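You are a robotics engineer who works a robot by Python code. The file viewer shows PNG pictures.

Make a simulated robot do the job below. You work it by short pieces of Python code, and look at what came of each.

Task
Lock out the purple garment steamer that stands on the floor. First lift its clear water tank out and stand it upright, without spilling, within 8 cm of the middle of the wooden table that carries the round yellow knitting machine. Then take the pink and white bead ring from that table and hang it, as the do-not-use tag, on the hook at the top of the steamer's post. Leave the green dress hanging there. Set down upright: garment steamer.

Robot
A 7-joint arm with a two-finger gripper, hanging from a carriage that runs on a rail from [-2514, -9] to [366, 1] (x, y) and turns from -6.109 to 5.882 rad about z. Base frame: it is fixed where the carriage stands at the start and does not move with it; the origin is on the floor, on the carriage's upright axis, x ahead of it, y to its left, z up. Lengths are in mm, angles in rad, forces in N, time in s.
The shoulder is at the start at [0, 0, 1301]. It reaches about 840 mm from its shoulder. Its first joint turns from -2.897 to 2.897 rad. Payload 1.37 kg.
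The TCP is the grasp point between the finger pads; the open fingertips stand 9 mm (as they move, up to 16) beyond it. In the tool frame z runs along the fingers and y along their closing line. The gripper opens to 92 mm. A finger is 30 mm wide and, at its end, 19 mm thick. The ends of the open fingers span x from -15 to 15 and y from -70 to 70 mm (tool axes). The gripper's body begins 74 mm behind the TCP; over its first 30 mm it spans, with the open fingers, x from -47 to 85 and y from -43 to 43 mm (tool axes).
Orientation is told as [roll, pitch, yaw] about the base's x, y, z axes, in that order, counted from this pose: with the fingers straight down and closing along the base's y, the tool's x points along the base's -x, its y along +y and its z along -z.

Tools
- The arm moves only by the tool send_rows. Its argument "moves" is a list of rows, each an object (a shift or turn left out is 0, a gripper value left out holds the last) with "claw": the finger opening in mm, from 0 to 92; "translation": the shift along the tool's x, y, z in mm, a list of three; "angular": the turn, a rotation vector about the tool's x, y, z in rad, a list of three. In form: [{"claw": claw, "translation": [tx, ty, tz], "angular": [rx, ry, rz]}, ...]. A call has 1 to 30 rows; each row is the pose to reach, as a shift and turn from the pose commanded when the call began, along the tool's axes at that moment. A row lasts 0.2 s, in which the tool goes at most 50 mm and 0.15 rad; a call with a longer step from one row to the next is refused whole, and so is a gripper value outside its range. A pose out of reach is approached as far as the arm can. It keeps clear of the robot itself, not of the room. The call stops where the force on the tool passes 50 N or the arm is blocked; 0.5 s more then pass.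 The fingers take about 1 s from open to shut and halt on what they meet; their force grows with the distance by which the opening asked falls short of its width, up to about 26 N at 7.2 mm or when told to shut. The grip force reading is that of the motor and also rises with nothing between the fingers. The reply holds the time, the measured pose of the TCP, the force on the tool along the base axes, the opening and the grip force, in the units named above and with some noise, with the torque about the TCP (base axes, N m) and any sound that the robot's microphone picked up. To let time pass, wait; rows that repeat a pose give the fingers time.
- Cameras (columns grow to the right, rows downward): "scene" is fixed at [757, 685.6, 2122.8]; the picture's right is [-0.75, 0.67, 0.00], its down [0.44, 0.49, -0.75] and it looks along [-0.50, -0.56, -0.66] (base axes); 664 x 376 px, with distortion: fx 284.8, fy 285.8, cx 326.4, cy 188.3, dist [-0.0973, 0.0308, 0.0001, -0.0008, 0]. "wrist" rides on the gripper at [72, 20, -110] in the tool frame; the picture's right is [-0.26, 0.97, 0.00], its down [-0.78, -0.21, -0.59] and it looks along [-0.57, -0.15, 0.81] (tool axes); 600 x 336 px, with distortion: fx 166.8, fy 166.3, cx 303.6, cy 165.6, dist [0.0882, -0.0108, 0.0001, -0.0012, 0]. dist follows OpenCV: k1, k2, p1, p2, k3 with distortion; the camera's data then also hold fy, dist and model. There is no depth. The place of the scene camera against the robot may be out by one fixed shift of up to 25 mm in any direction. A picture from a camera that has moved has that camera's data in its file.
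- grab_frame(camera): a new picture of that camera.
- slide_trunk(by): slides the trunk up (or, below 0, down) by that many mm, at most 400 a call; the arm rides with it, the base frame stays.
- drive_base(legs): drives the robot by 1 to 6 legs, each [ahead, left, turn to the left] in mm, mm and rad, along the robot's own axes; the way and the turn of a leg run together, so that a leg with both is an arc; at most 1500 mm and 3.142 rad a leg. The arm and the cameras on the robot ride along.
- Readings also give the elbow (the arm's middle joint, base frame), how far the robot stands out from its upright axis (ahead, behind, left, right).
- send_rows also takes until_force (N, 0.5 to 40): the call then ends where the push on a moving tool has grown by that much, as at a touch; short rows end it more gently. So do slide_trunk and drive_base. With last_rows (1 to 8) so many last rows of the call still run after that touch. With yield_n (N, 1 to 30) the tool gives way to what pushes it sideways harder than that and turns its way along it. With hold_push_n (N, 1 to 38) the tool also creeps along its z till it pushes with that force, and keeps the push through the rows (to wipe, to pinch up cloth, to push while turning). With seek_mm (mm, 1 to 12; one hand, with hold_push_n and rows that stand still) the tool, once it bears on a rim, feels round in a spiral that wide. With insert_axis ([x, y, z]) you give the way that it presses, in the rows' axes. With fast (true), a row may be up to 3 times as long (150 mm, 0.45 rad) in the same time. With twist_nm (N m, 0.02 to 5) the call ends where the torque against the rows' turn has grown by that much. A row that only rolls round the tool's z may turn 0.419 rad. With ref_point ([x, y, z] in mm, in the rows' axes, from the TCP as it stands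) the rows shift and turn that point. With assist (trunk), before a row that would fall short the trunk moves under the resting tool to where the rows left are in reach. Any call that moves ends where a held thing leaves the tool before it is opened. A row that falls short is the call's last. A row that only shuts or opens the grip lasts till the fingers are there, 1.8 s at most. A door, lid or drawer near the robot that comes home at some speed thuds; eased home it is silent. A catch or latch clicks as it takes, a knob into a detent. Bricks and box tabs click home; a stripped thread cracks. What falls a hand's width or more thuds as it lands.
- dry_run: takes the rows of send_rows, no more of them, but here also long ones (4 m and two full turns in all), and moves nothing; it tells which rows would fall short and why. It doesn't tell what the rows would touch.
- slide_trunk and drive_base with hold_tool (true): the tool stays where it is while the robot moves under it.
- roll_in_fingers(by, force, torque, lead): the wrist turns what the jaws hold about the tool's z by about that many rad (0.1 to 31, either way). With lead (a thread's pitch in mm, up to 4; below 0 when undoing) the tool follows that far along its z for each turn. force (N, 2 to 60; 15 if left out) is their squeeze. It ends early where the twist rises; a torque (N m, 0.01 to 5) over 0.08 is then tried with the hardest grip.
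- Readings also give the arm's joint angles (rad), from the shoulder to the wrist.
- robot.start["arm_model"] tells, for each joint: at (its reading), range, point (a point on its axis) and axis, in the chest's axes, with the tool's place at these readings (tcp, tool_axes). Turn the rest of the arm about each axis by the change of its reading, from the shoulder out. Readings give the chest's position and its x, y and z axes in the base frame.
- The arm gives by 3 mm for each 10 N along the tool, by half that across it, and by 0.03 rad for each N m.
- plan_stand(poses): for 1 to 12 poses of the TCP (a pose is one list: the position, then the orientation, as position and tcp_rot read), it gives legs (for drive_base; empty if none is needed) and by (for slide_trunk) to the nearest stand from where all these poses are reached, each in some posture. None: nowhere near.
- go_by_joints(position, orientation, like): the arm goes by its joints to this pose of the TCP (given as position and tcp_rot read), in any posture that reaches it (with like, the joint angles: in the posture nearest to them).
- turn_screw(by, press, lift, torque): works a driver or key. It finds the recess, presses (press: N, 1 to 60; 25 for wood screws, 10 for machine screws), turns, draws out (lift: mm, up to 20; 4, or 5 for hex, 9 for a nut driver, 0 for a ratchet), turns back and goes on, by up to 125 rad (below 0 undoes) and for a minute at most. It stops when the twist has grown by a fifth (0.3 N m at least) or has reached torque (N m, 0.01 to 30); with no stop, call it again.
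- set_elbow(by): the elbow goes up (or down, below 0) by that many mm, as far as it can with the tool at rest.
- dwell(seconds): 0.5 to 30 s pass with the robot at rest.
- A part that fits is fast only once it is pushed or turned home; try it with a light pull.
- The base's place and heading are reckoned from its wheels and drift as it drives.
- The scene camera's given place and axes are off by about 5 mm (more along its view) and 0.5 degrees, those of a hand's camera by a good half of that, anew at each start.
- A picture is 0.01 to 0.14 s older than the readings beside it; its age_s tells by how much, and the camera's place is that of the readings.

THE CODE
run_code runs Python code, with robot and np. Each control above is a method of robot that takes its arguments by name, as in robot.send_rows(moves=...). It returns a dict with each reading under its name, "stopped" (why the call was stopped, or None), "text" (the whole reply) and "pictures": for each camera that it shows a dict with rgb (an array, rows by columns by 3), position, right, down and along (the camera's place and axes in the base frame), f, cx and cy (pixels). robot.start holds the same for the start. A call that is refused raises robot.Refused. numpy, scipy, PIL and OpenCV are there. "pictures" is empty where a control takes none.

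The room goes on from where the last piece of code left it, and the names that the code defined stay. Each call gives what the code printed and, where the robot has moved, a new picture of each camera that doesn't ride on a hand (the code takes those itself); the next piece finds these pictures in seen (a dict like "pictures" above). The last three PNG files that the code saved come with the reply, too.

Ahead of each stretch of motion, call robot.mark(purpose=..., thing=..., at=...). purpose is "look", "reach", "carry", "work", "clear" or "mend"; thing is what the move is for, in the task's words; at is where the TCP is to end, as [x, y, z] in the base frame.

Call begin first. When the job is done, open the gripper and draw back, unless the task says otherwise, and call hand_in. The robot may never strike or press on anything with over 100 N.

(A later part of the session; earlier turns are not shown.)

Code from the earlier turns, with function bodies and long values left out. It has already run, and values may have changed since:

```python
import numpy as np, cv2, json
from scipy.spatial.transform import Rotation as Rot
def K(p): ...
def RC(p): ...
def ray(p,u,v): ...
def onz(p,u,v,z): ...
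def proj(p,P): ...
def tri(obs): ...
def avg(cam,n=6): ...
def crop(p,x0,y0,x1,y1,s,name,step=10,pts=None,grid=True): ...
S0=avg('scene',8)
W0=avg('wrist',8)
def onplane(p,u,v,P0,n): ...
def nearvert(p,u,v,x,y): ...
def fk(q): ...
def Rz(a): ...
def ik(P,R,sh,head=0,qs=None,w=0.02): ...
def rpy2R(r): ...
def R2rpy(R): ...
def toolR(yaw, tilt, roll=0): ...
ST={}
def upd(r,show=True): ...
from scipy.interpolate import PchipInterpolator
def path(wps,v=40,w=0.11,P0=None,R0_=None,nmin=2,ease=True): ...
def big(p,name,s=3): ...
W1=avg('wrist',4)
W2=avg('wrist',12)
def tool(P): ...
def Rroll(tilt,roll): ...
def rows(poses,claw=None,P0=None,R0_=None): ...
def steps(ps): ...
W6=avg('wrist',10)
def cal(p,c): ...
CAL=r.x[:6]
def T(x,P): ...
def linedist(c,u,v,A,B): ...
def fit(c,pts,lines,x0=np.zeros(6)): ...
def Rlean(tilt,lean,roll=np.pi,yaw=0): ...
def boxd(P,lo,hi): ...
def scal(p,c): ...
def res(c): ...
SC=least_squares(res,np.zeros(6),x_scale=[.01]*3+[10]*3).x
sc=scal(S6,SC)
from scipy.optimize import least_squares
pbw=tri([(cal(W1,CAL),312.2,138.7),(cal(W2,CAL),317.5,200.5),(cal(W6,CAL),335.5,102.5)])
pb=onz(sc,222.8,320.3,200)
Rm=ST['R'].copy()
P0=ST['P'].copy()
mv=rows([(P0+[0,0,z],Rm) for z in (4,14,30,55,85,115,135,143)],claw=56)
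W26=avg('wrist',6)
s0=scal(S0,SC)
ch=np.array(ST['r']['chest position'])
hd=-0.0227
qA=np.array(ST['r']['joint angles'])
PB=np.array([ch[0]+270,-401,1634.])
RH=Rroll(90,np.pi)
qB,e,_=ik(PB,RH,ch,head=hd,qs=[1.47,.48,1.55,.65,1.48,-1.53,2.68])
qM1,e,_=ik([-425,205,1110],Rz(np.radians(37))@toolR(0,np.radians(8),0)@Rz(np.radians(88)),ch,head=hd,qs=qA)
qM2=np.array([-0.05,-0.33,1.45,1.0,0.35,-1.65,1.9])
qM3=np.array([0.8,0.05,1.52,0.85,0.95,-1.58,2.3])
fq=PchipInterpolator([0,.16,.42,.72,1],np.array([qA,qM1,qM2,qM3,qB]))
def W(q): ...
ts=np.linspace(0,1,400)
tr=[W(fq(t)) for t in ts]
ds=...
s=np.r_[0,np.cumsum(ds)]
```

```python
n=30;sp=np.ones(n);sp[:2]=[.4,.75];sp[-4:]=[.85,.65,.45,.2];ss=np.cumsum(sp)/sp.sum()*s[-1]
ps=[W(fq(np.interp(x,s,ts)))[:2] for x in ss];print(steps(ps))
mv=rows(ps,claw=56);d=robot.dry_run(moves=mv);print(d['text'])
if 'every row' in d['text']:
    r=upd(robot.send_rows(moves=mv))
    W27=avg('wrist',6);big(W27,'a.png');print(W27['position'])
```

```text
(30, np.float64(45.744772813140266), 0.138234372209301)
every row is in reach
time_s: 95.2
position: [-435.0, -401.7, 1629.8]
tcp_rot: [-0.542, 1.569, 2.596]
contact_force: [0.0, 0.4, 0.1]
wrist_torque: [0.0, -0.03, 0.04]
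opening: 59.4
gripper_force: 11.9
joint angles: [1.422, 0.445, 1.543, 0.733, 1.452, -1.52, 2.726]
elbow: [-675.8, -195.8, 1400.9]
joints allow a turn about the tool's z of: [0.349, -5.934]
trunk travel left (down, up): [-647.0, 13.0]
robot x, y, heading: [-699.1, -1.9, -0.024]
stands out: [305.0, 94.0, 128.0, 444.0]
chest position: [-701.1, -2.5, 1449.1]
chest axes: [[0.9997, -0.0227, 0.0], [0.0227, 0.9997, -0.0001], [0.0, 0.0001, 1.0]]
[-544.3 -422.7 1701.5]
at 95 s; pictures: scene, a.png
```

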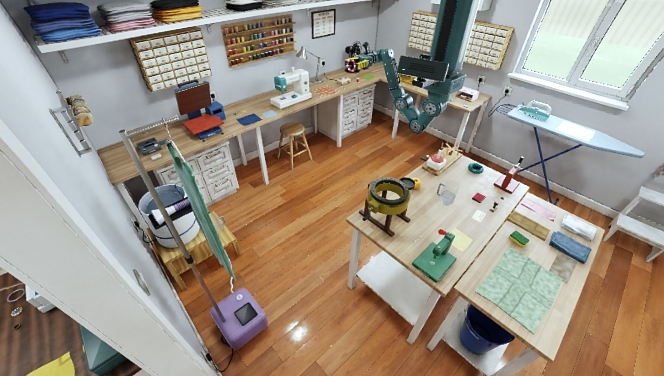

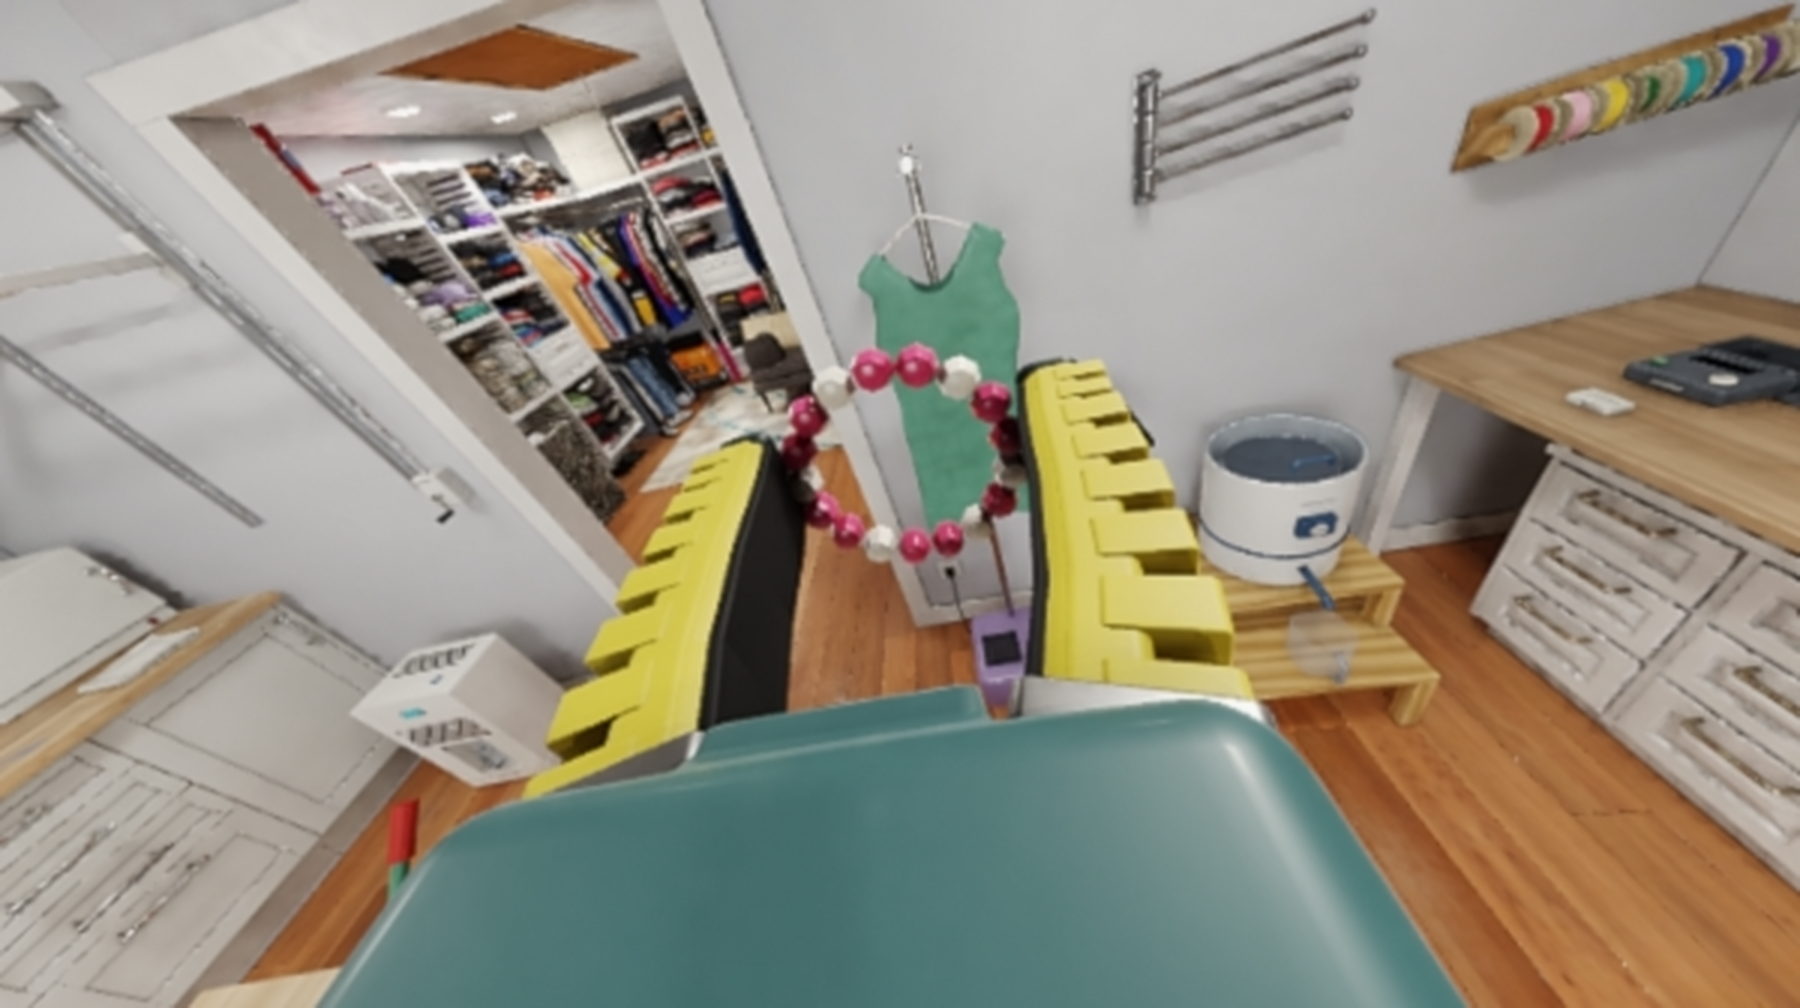

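```python
r=upd(robot.drive_base(legs=[[835,0,0]]))
W28=avg('wrist',10);big(W28,'a.png');print(W28['position'])
crop(W28,240,30,380,200,7,'b.png')
S8=avg('scene',10);crop(S8,110,85,260,165,9,'c.png',pts=proj(sc,[ST['P'],ST['P']+10*ST['R'][:,2]]))
```

```text
time_s: 99.8
position: [430.3, -394.7, 1630.1]
tcp_rot: [-0.543, 1.569, 2.613]
contact_force: [0.0, 0.3, -0.3]
wrist_torque: [0.01, 0.02, 0.0]
opening: 59.4
gripper_force: 11.4
joint angles: [1.422, 0.449, 1.522, 0.761, 1.452, -1.52, 2.735]
elbow: [187.3, -196.7, 1401.3]
trunk travel left (down, up): [-647.0, 13.0]
robot x, y, heading: [155.7, -0.6, -0.006]
stands out: [305.0, 94.0, 128.0, 444.0]
chest position: [156.2, 0.6, 1448.6]
chest axes: [[1.0, -0.0059, 0.0], [0.0059, 1.0, 0.0], [0.0, 0.0, 1.0]]
[ 319.6 -415.8 1701.8]
at 100 s; pictures: scene, a.png, b.png, c.png
```

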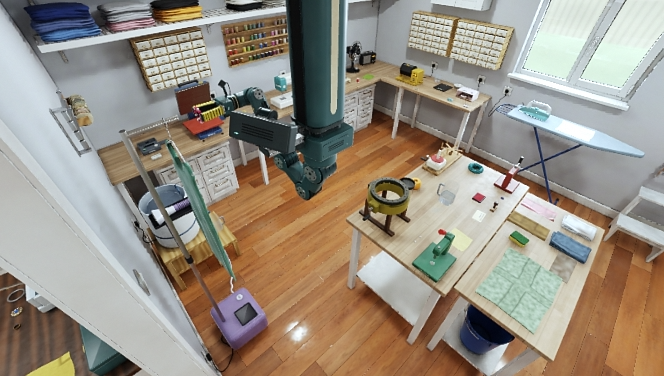

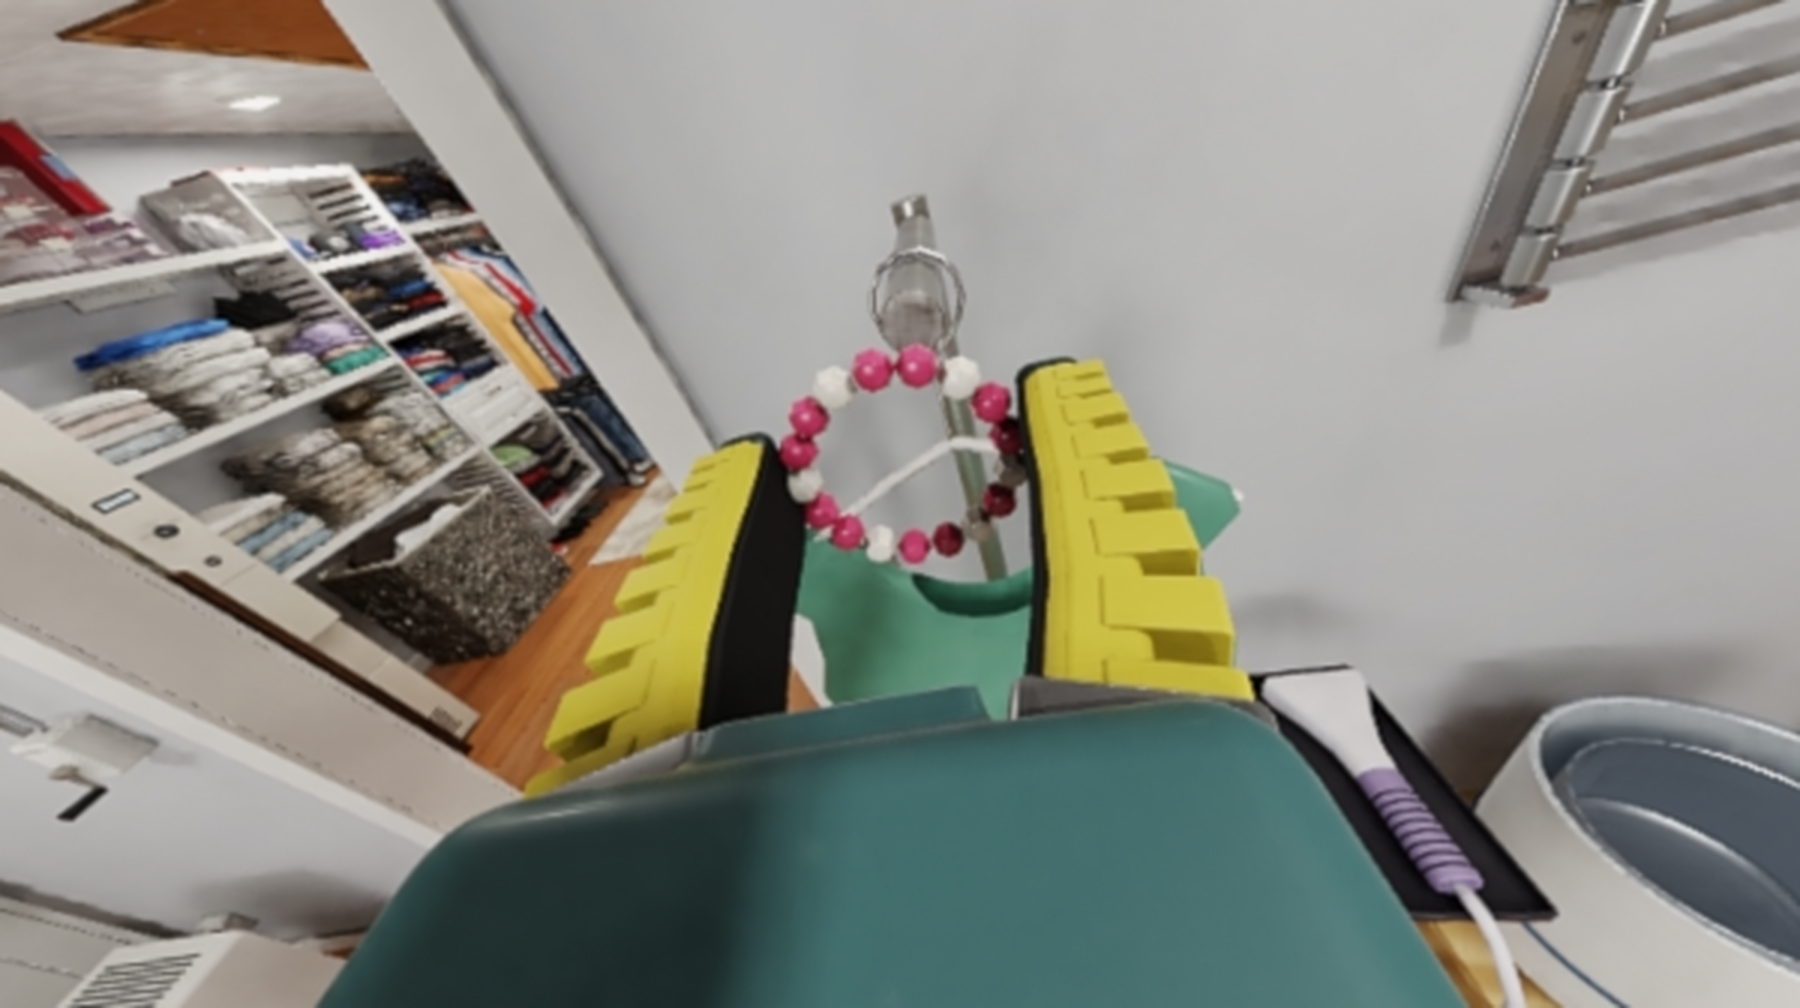

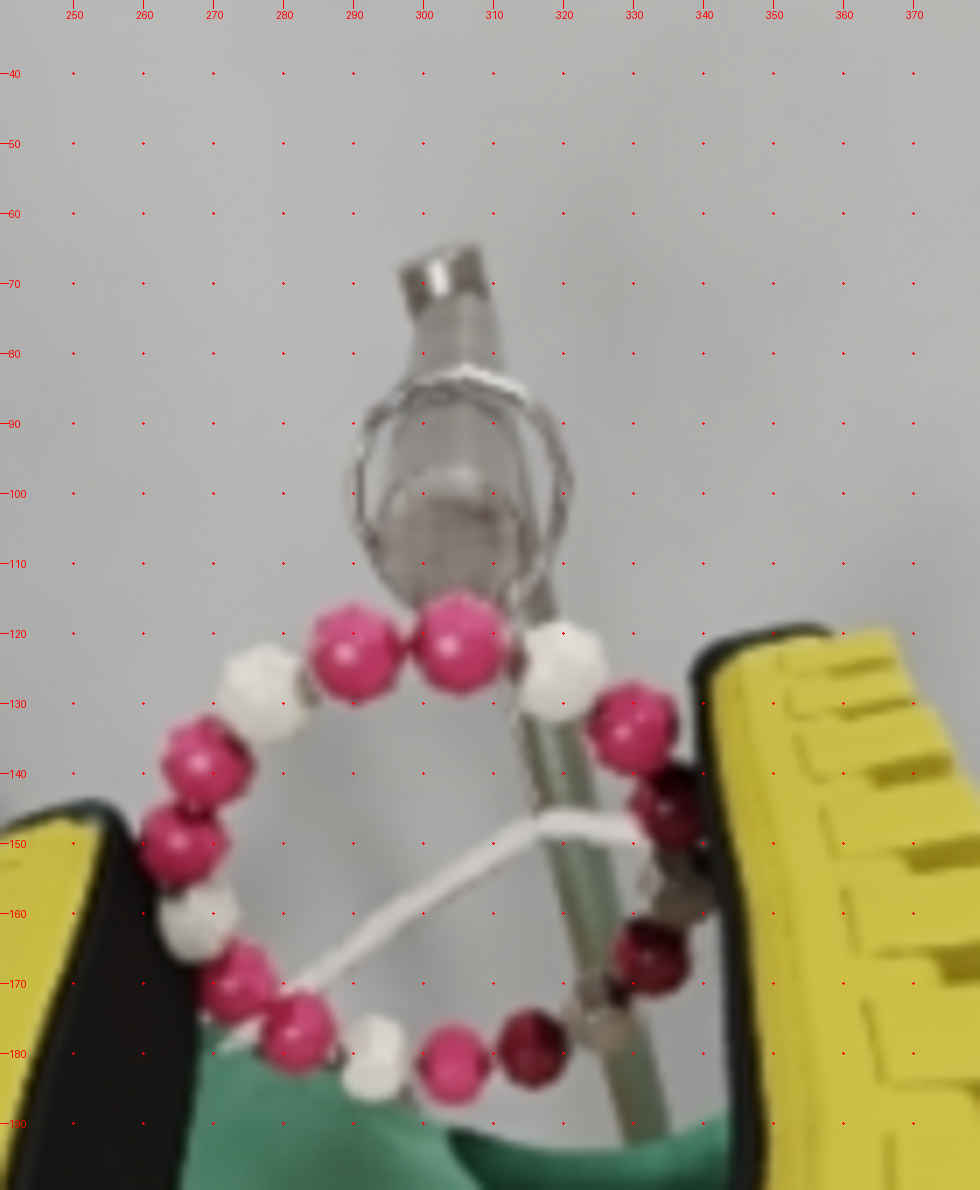

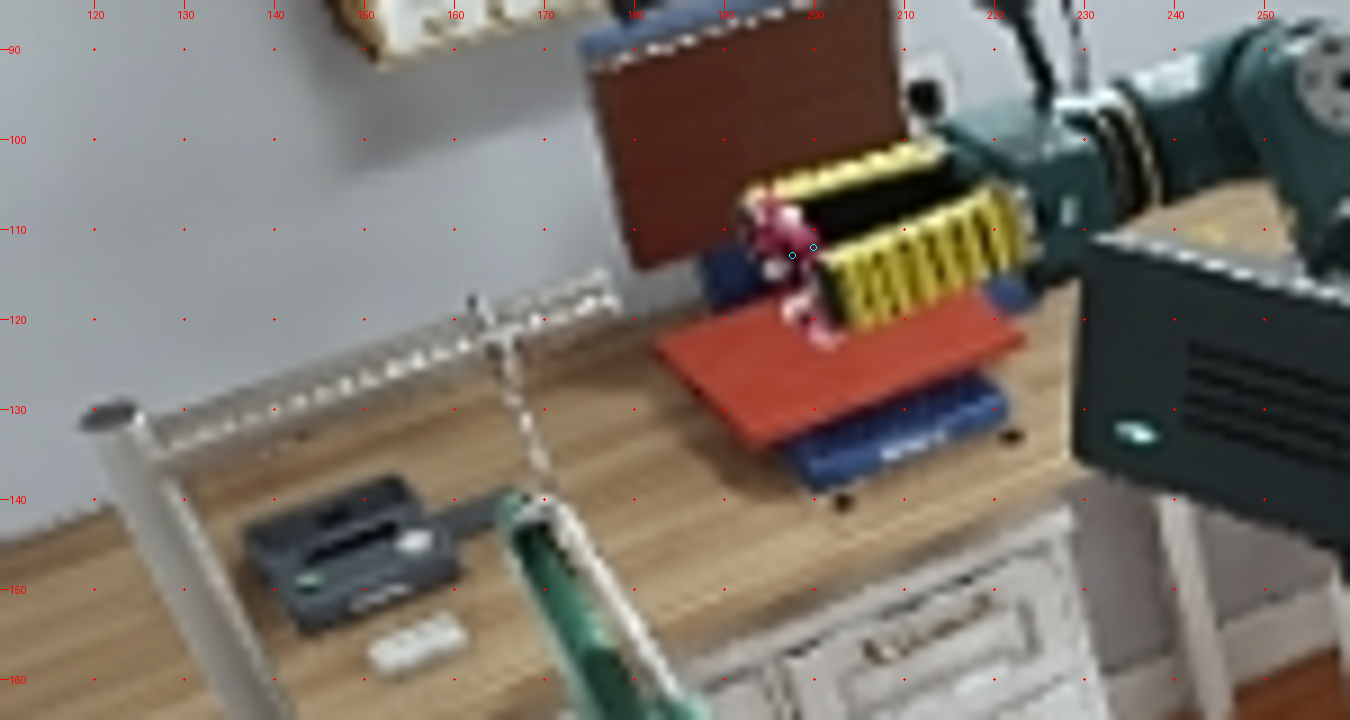

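```python
c28=cal(W28,CAL);c27=cal(W27,CAL)
b3=[(277.3,128.7),(290.2,122.8),(305.2,121.4),(319.6,125.3),(330,133.7),(332.7,166),(325.3,174.5),(315.5,179.3),(304.4,181.7),(292.8,181),(281.8,177),(273.2,169.7),(267.6,161),(265.7,149.8),(269,138.5)]
Pc,Rc=ST['P'].copy(),ST['R'].copy()
def res(x):
    C=Pc+Rc@x[:3];n=Rc@Rot.from_rotvec([x[3],x[4],0]).apply([0,0,1])
    return [np.linalg.norm(onplane(c28,u,v,C,n)-C)-29.6 for u,v in b3]+[x[3]/0.05,x[4]/0.05]
f=least_squares(res,[0,0,10,0,0]);print('ring in tool',f.x,np.abs(f.fun).max());RCt=f.x[:3];RCw=Pc+Rc@RCt;print(RCw)
print('ring scene px',proj(sc,RCw))
print('tip',tri([(c28,304.3,108.7),(sc,177.3,117)]))
print('tip, scene shifted',tri([(c28,304.3,108.7),(sc,177.3,116)]))
print('hanger loop',tri([(c28,305.7,82.7),(sc,163.3,119)]))
print('post top',tri([(c28,302.4,66.3),(sc,121.8,130.5)]))
for X in (510,515,520):
    a,b,c=[onplane(c28,u,v,[X,0,0],[1,0,0]) for u,v in [(304.3,108.7),(293.7,110),(315,107)]];print(a,np.linalg.norm(b-c))
print('bar root',onplane(c28,304.2,76,[695,0,0],[1,0,0]))
crop(W28,285,60,325,125,18,'b.png',step=5)
```

```text
ring in tool [-3.247 -0.225  8.008  0.002 -0.002] 0.27699528698441256
[ 438.299 -394.356 1626.841]
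ring scene px [[198.246 113.485]]
tip (array([ 516.439, -399.072, 1638.952]), [0.9, 0.9])
tip, scene shifted (array([ 514.533, -399.897, 1640.83 ]), [0.5, 0.5])
hanger loop (array([ 565.91 , -403.165, 1651.656]), [5.3, 5.3])
post top (array([ 705.658, -398.445, 1658.911]), [2.6, 2.6])
[ 510.    -400.107 1641.775] 24.037647477580897
[ 515.    -399.642 1640.263] 24.671261206397475
[ 520.    -399.178 1638.751] 25.304874935214105
bar root [ 695.    -399.118 1646.168]
at 100 s; pictures: b.png
```

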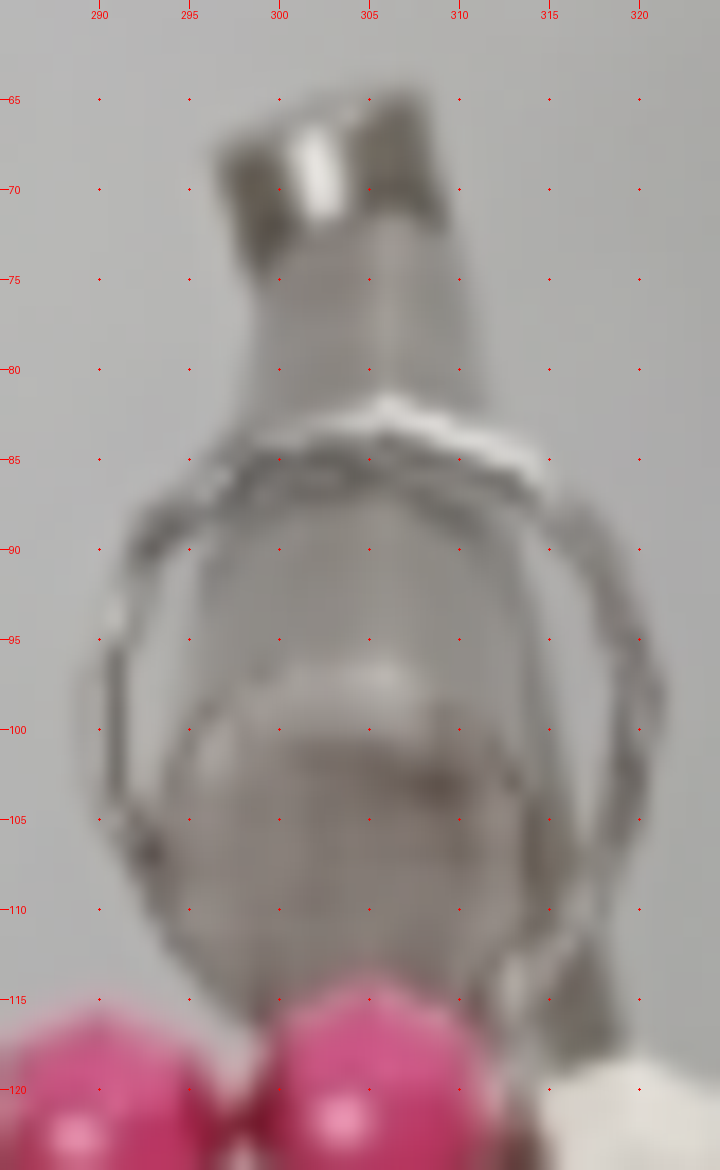

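```python
RH=Rroll(90,np.pi)
def tcp_for(C): return np.array(C,float)-RH@RCt
ps=path([(tcp_for([497,-399.8,1641.5]),RH)],v=16);mv=rows(ps,claw=56)
robot.mark(purpose='carry',thing='pink and white bead ring',at=[float(v) for v in tcp_for([544,-399.8,1631])])
r=upd(robot.send_rows(moves=mv))
W29=avg('wrist',8);crop(W29,240,50,380,200,7,'b.png')
S9=avg('scene',8);crop(S9,150,95,220,150,16,'c.png',step=5)
```

```text
time_s: 101.2
position: [490.0, -399.1, 1644.3]
tcp_rot: [0.072, 1.569, -3.067]
contact_force: [-0.7, 0.4, -0.7]
wrist_torque: [0.07, 0.05, 0.0]
opening: 59.4
gripper_force: 11.7
joint angles: [1.258, 0.579, 1.449, 0.688, 1.29, -1.45, 2.731]
elbow: [219.8, -200.6, 1419.4]
joints allow a turn about the tool's z of: [0.349, -5.934]
trunk travel left (down, up): [-647.0, 13.0]
robot x, y, heading: [156.0, -0.6, -0.006]
stands out: [352.0, 94.0, 128.0, 449.0]
chest position: [156.5, 0.6, 1448.6]
chest axes: [[1.0, -0.0059, 0.0001], [0.0059, 1.0, 0.0], [-0.0001, 0.0, 1.0]]
at 101 s; pictures: scene, b.png, c.png
```

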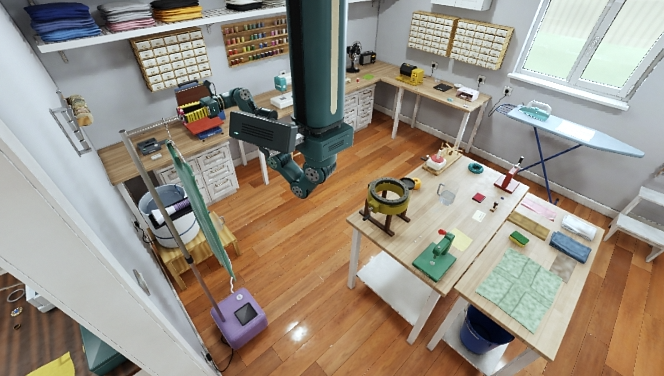

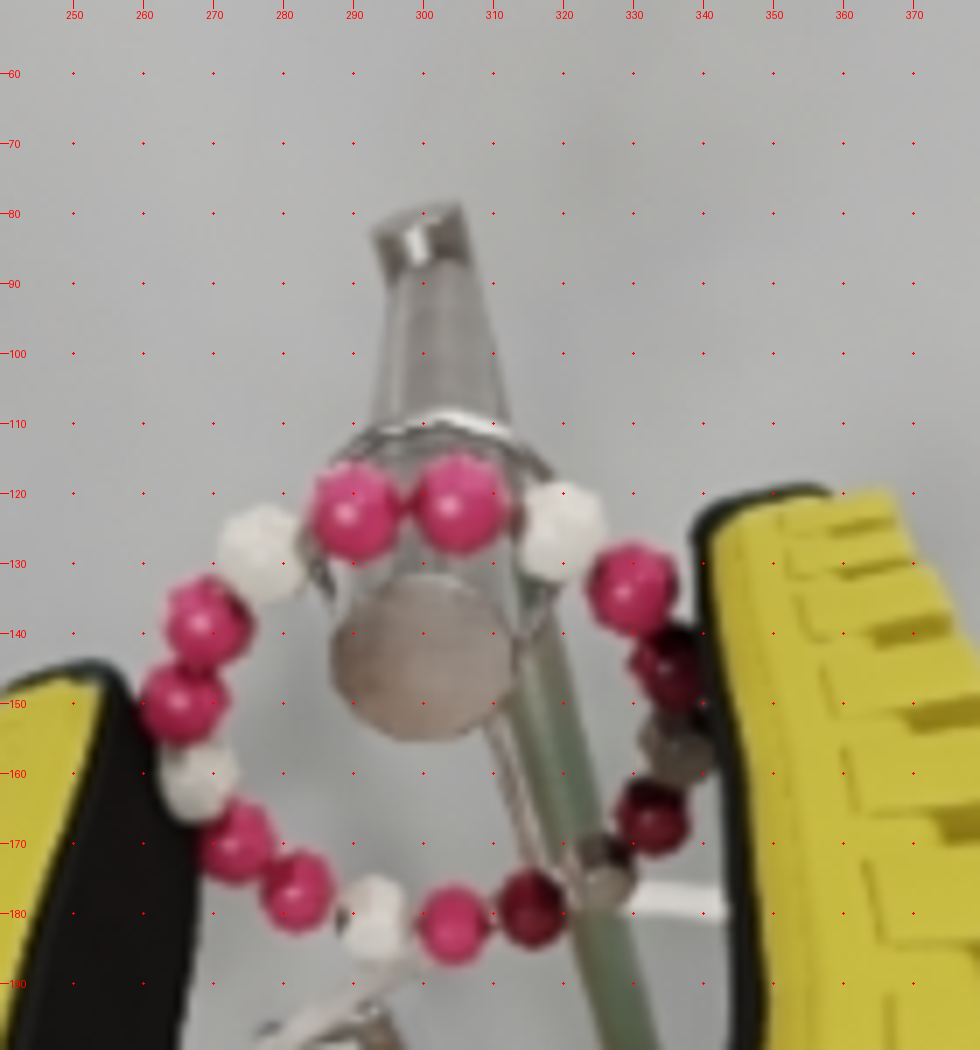

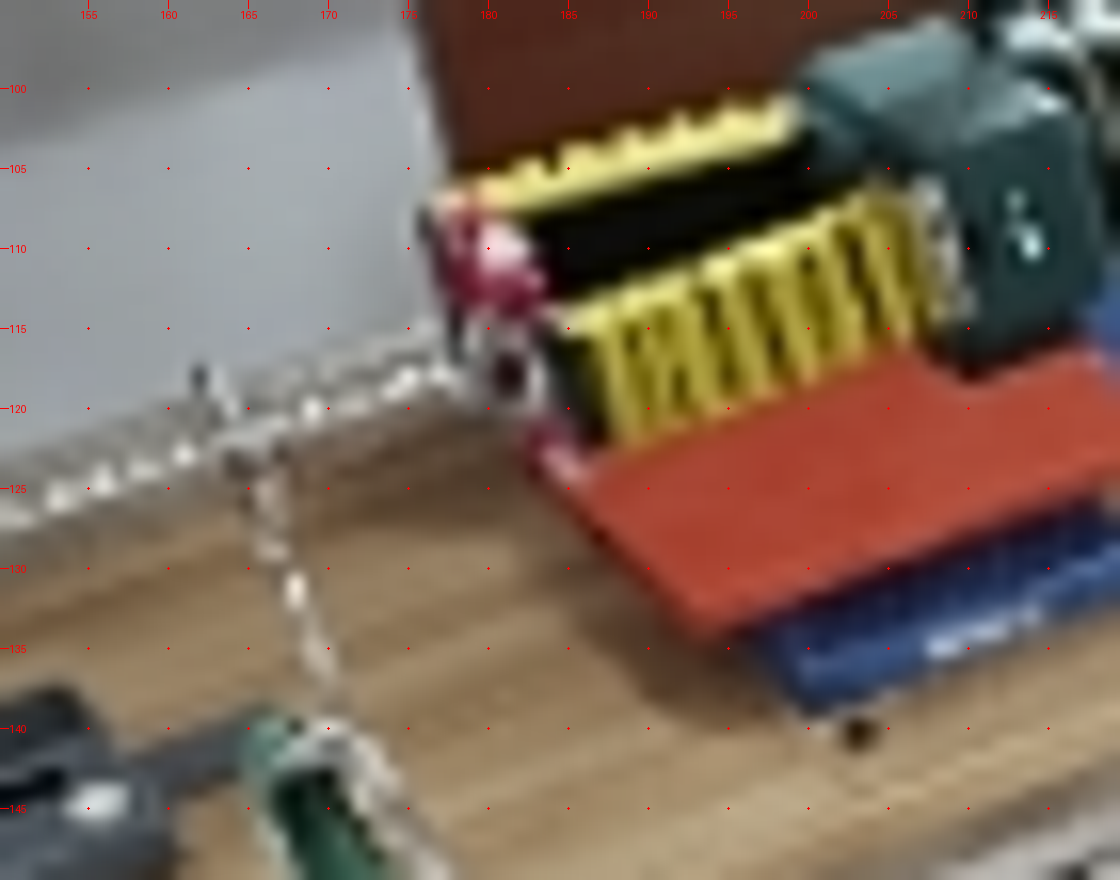

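```python
c29=cal(W29,CAL)
tip,e=tri([(c28,304.5,107.7),(c29,300.1,143.4),(sc,177.3,116.5)]);print('tip',tip,e,'wrist only',tri([(c28,304.5,107.7),(c29,300.1,143.4)]))
print('dia',np.linalg.norm(onplane(c29,286.7,143,tip,[1,0,0])-onplane(c29,313.4,143,tip,[1,0,0])))
print('hanger',tri([(c28,305.7,82.7),(c29,303,109.5)]))
Cn=ST['P']+ST['R']@RCt;print('ring now',Cn)
if np.linalg.norm((tip-Cn)[1:])<6:
    Rm=ST['R'].copy();off=ST['P']-Cn
    wps=[(np.array([tip[0]+14,tip[1],tip[2]])+off,Rm),(np.array([tip[0]+27,tip[1],tip[2]-3])+off,Rm),(np.array([tip[0]+29,tip[1],tip[2]-9.5])+off,Rm)]
    ps=path(wps,v=5,ease=False);mv=rows(ps,claw=56)
    r=upd(robot.send_rows(moves=mv,until_force=3))
    print('ring now',ST['P']+ST['R']@RCt)
W30=avg('wrist',8);crop(W30,240,50,380,220,7,'b.png')
S10=avg('scene',8);crop(S10,150,95,220,150,16,'c.png',step=5)
```

```text
tip [ 516.105 -399.201 1640.979] [0.9, 1.2, 1.2] wrist only (array([ 519.725, -399.048, 1640.118]), [0.7, 0.7])
dia 24.527205236753634
hanger (array([ 560.967, -405.701, 1657.431]), [0.0, 0.0])
ring now [ 498.002 -398.854 1641.039]
time_s: 103.8
position: [537.2, -400.6, 1635.3]
tcp_rot: [0.643, 1.571, -2.495]
contact_force: [1.2, -0.4, 0.5]
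wrist_torque: [0.02, -0.02, 0.02]
opening: 59.4
gripper_force: 11.9
joint angles: [1.143, 0.616, 1.393, 0.654, 1.192, -1.382, 2.7]
elbow: [246.5, -199.0, 1420.0]
joints allow a turn about the tool's z of: [0.349, -5.934]
trunk travel left (down, up): [-647.0, 13.0]
robot x, y, heading: [156.0, -0.6, -0.006]
stands out: [398.0, 94.0, 128.0, 451.0]
chest position: [156.5, 0.6, 1448.6]
chest axes: [[1.0, -0.006, 0.0], [0.006, 1.0, 0.0], [0.0, 0.0, 1.0]]
ring now [ 545.208 -400.345 1632.055]
at 104 s; pictures: scene, b.png, c.png
```

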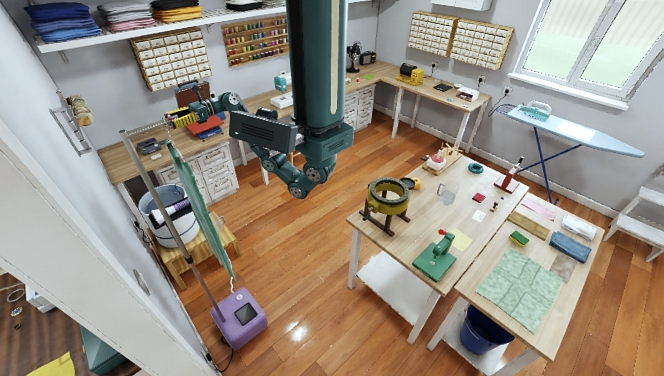

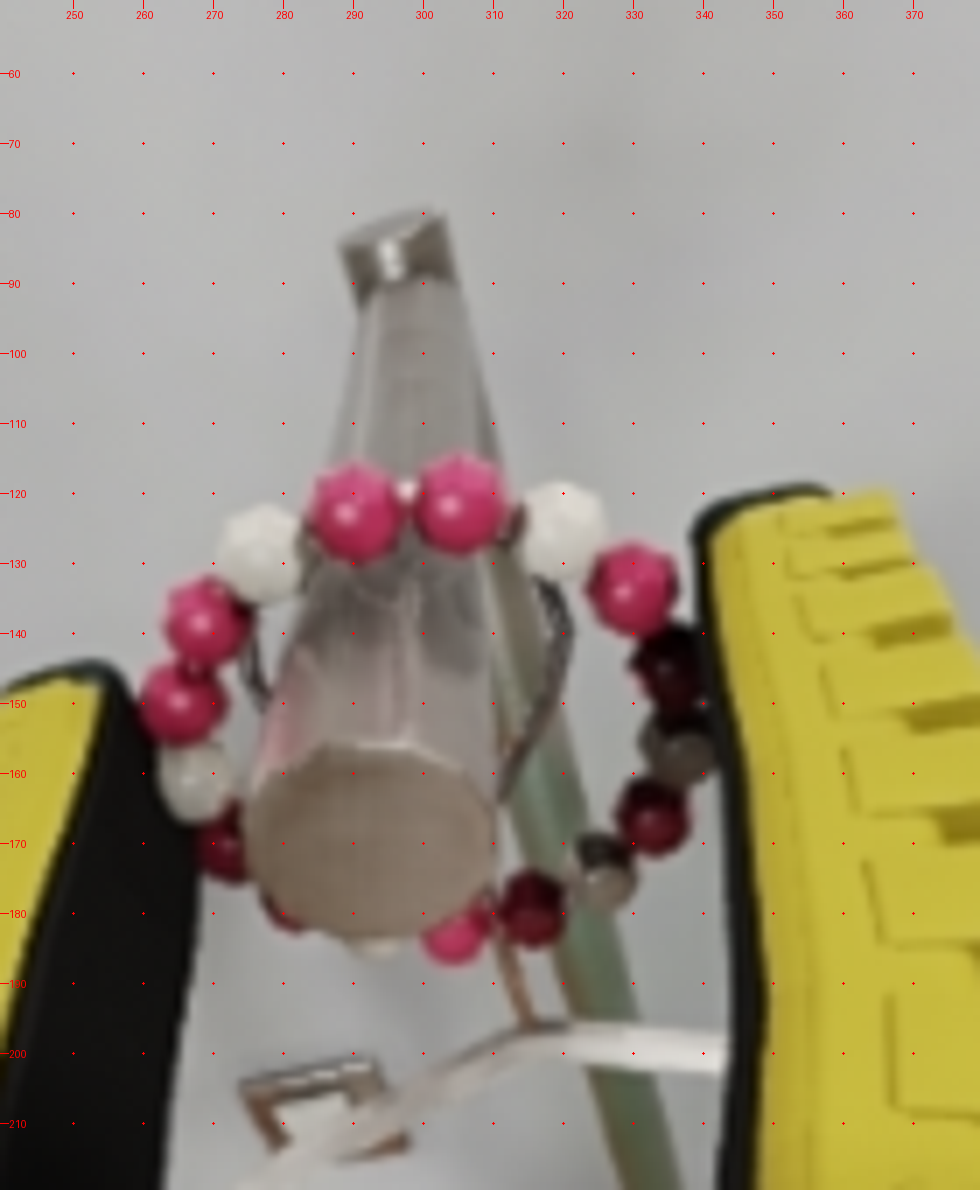

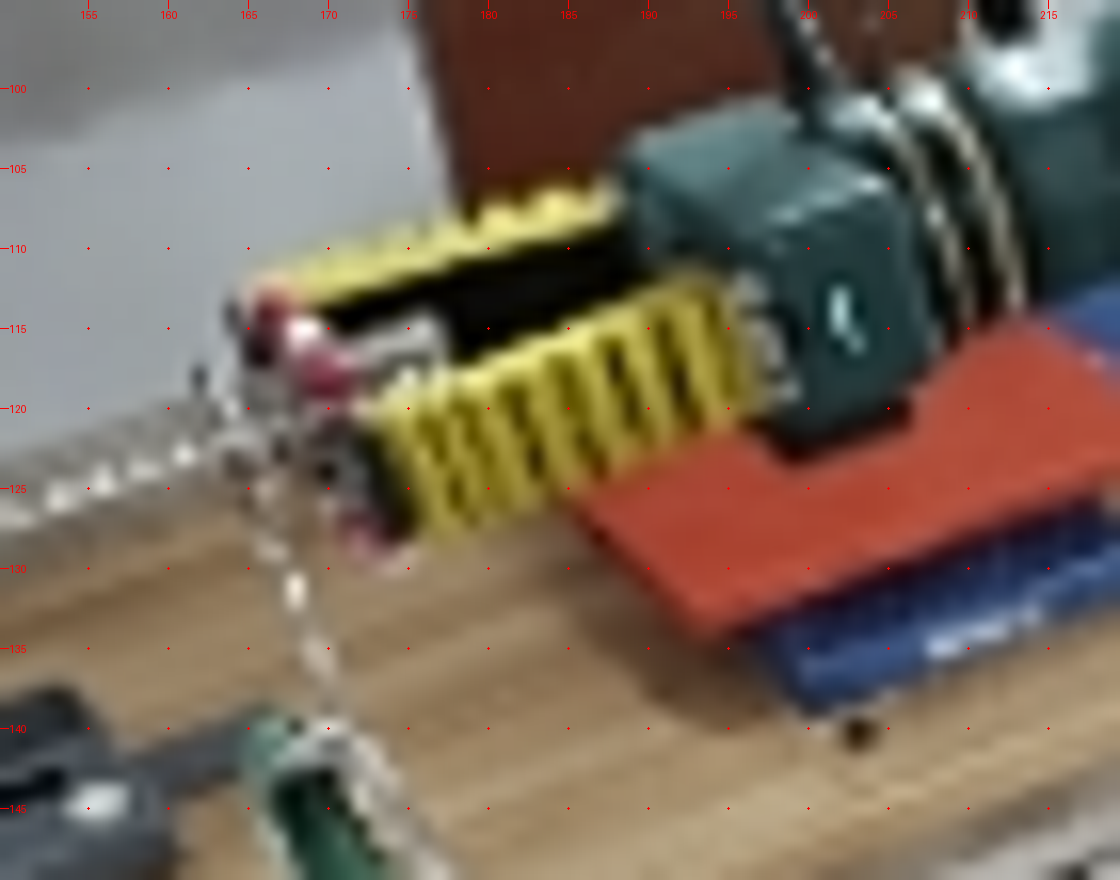

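```python
Rm=ST['R'].copy();P0=ST['P'].copy();Pd=P0+[0,0.8,-1.5]
back=[(Pd+[-d,0,0],Rm) for d in (6,20,45,75,105,128,140)]
mv=rows([(Pd,Rm)],claw=56)+rows([(Pd,Rm)],claw=80)+rows(back,claw=[80,84,88,92,92,92,92])
print(robot.dry_run(moves=mv)['text'])
robot.mark(purpose='clear',thing='pink and white bead ring',at=[float(v) for v in back[-1][0]])
r=upd(robot.send_rows(moves=mv))
W31=avg('wrist',8);big(W31,'a.png');crop(W31,250,40,370,190,7,'b.png')
S11=avg('scene',8);big(S11,'c.png')
```

```text
every row is in reach
time_s: 106.2
position: [396.9, -397.3, 1635.5]
tcp_rot: [1.108, 1.57, -2.036]
contact_force: [-1.0, -0.9, -0.6]
wrist_torque: [0.01, -0.01, 0.01]
opening: 92.1
gripper_force: 0.0
joint angles: [1.517, 0.459, 1.525, 0.766, 1.524, -1.552, 2.749]
elbow: [164.7, -197.4, 1405.0]
joints allow a turn about the tool's z of: [0.175, -6.109]
trunk travel left (down, up): [-647.0, 13.0]
robot x, y, heading: [156.0, -0.6, -0.006]
stands out: [305.0, 94.0, 128.0, 467.0]
chest position: [156.5, 0.6, 1448.6]
chest axes: [[1.0, -0.0059, 0.0], [0.0059, 1.0, 0.0], [0.0, 0.0, 1.0]]
at 106 s; pictures: scene, a.png, b.png, c.png
```

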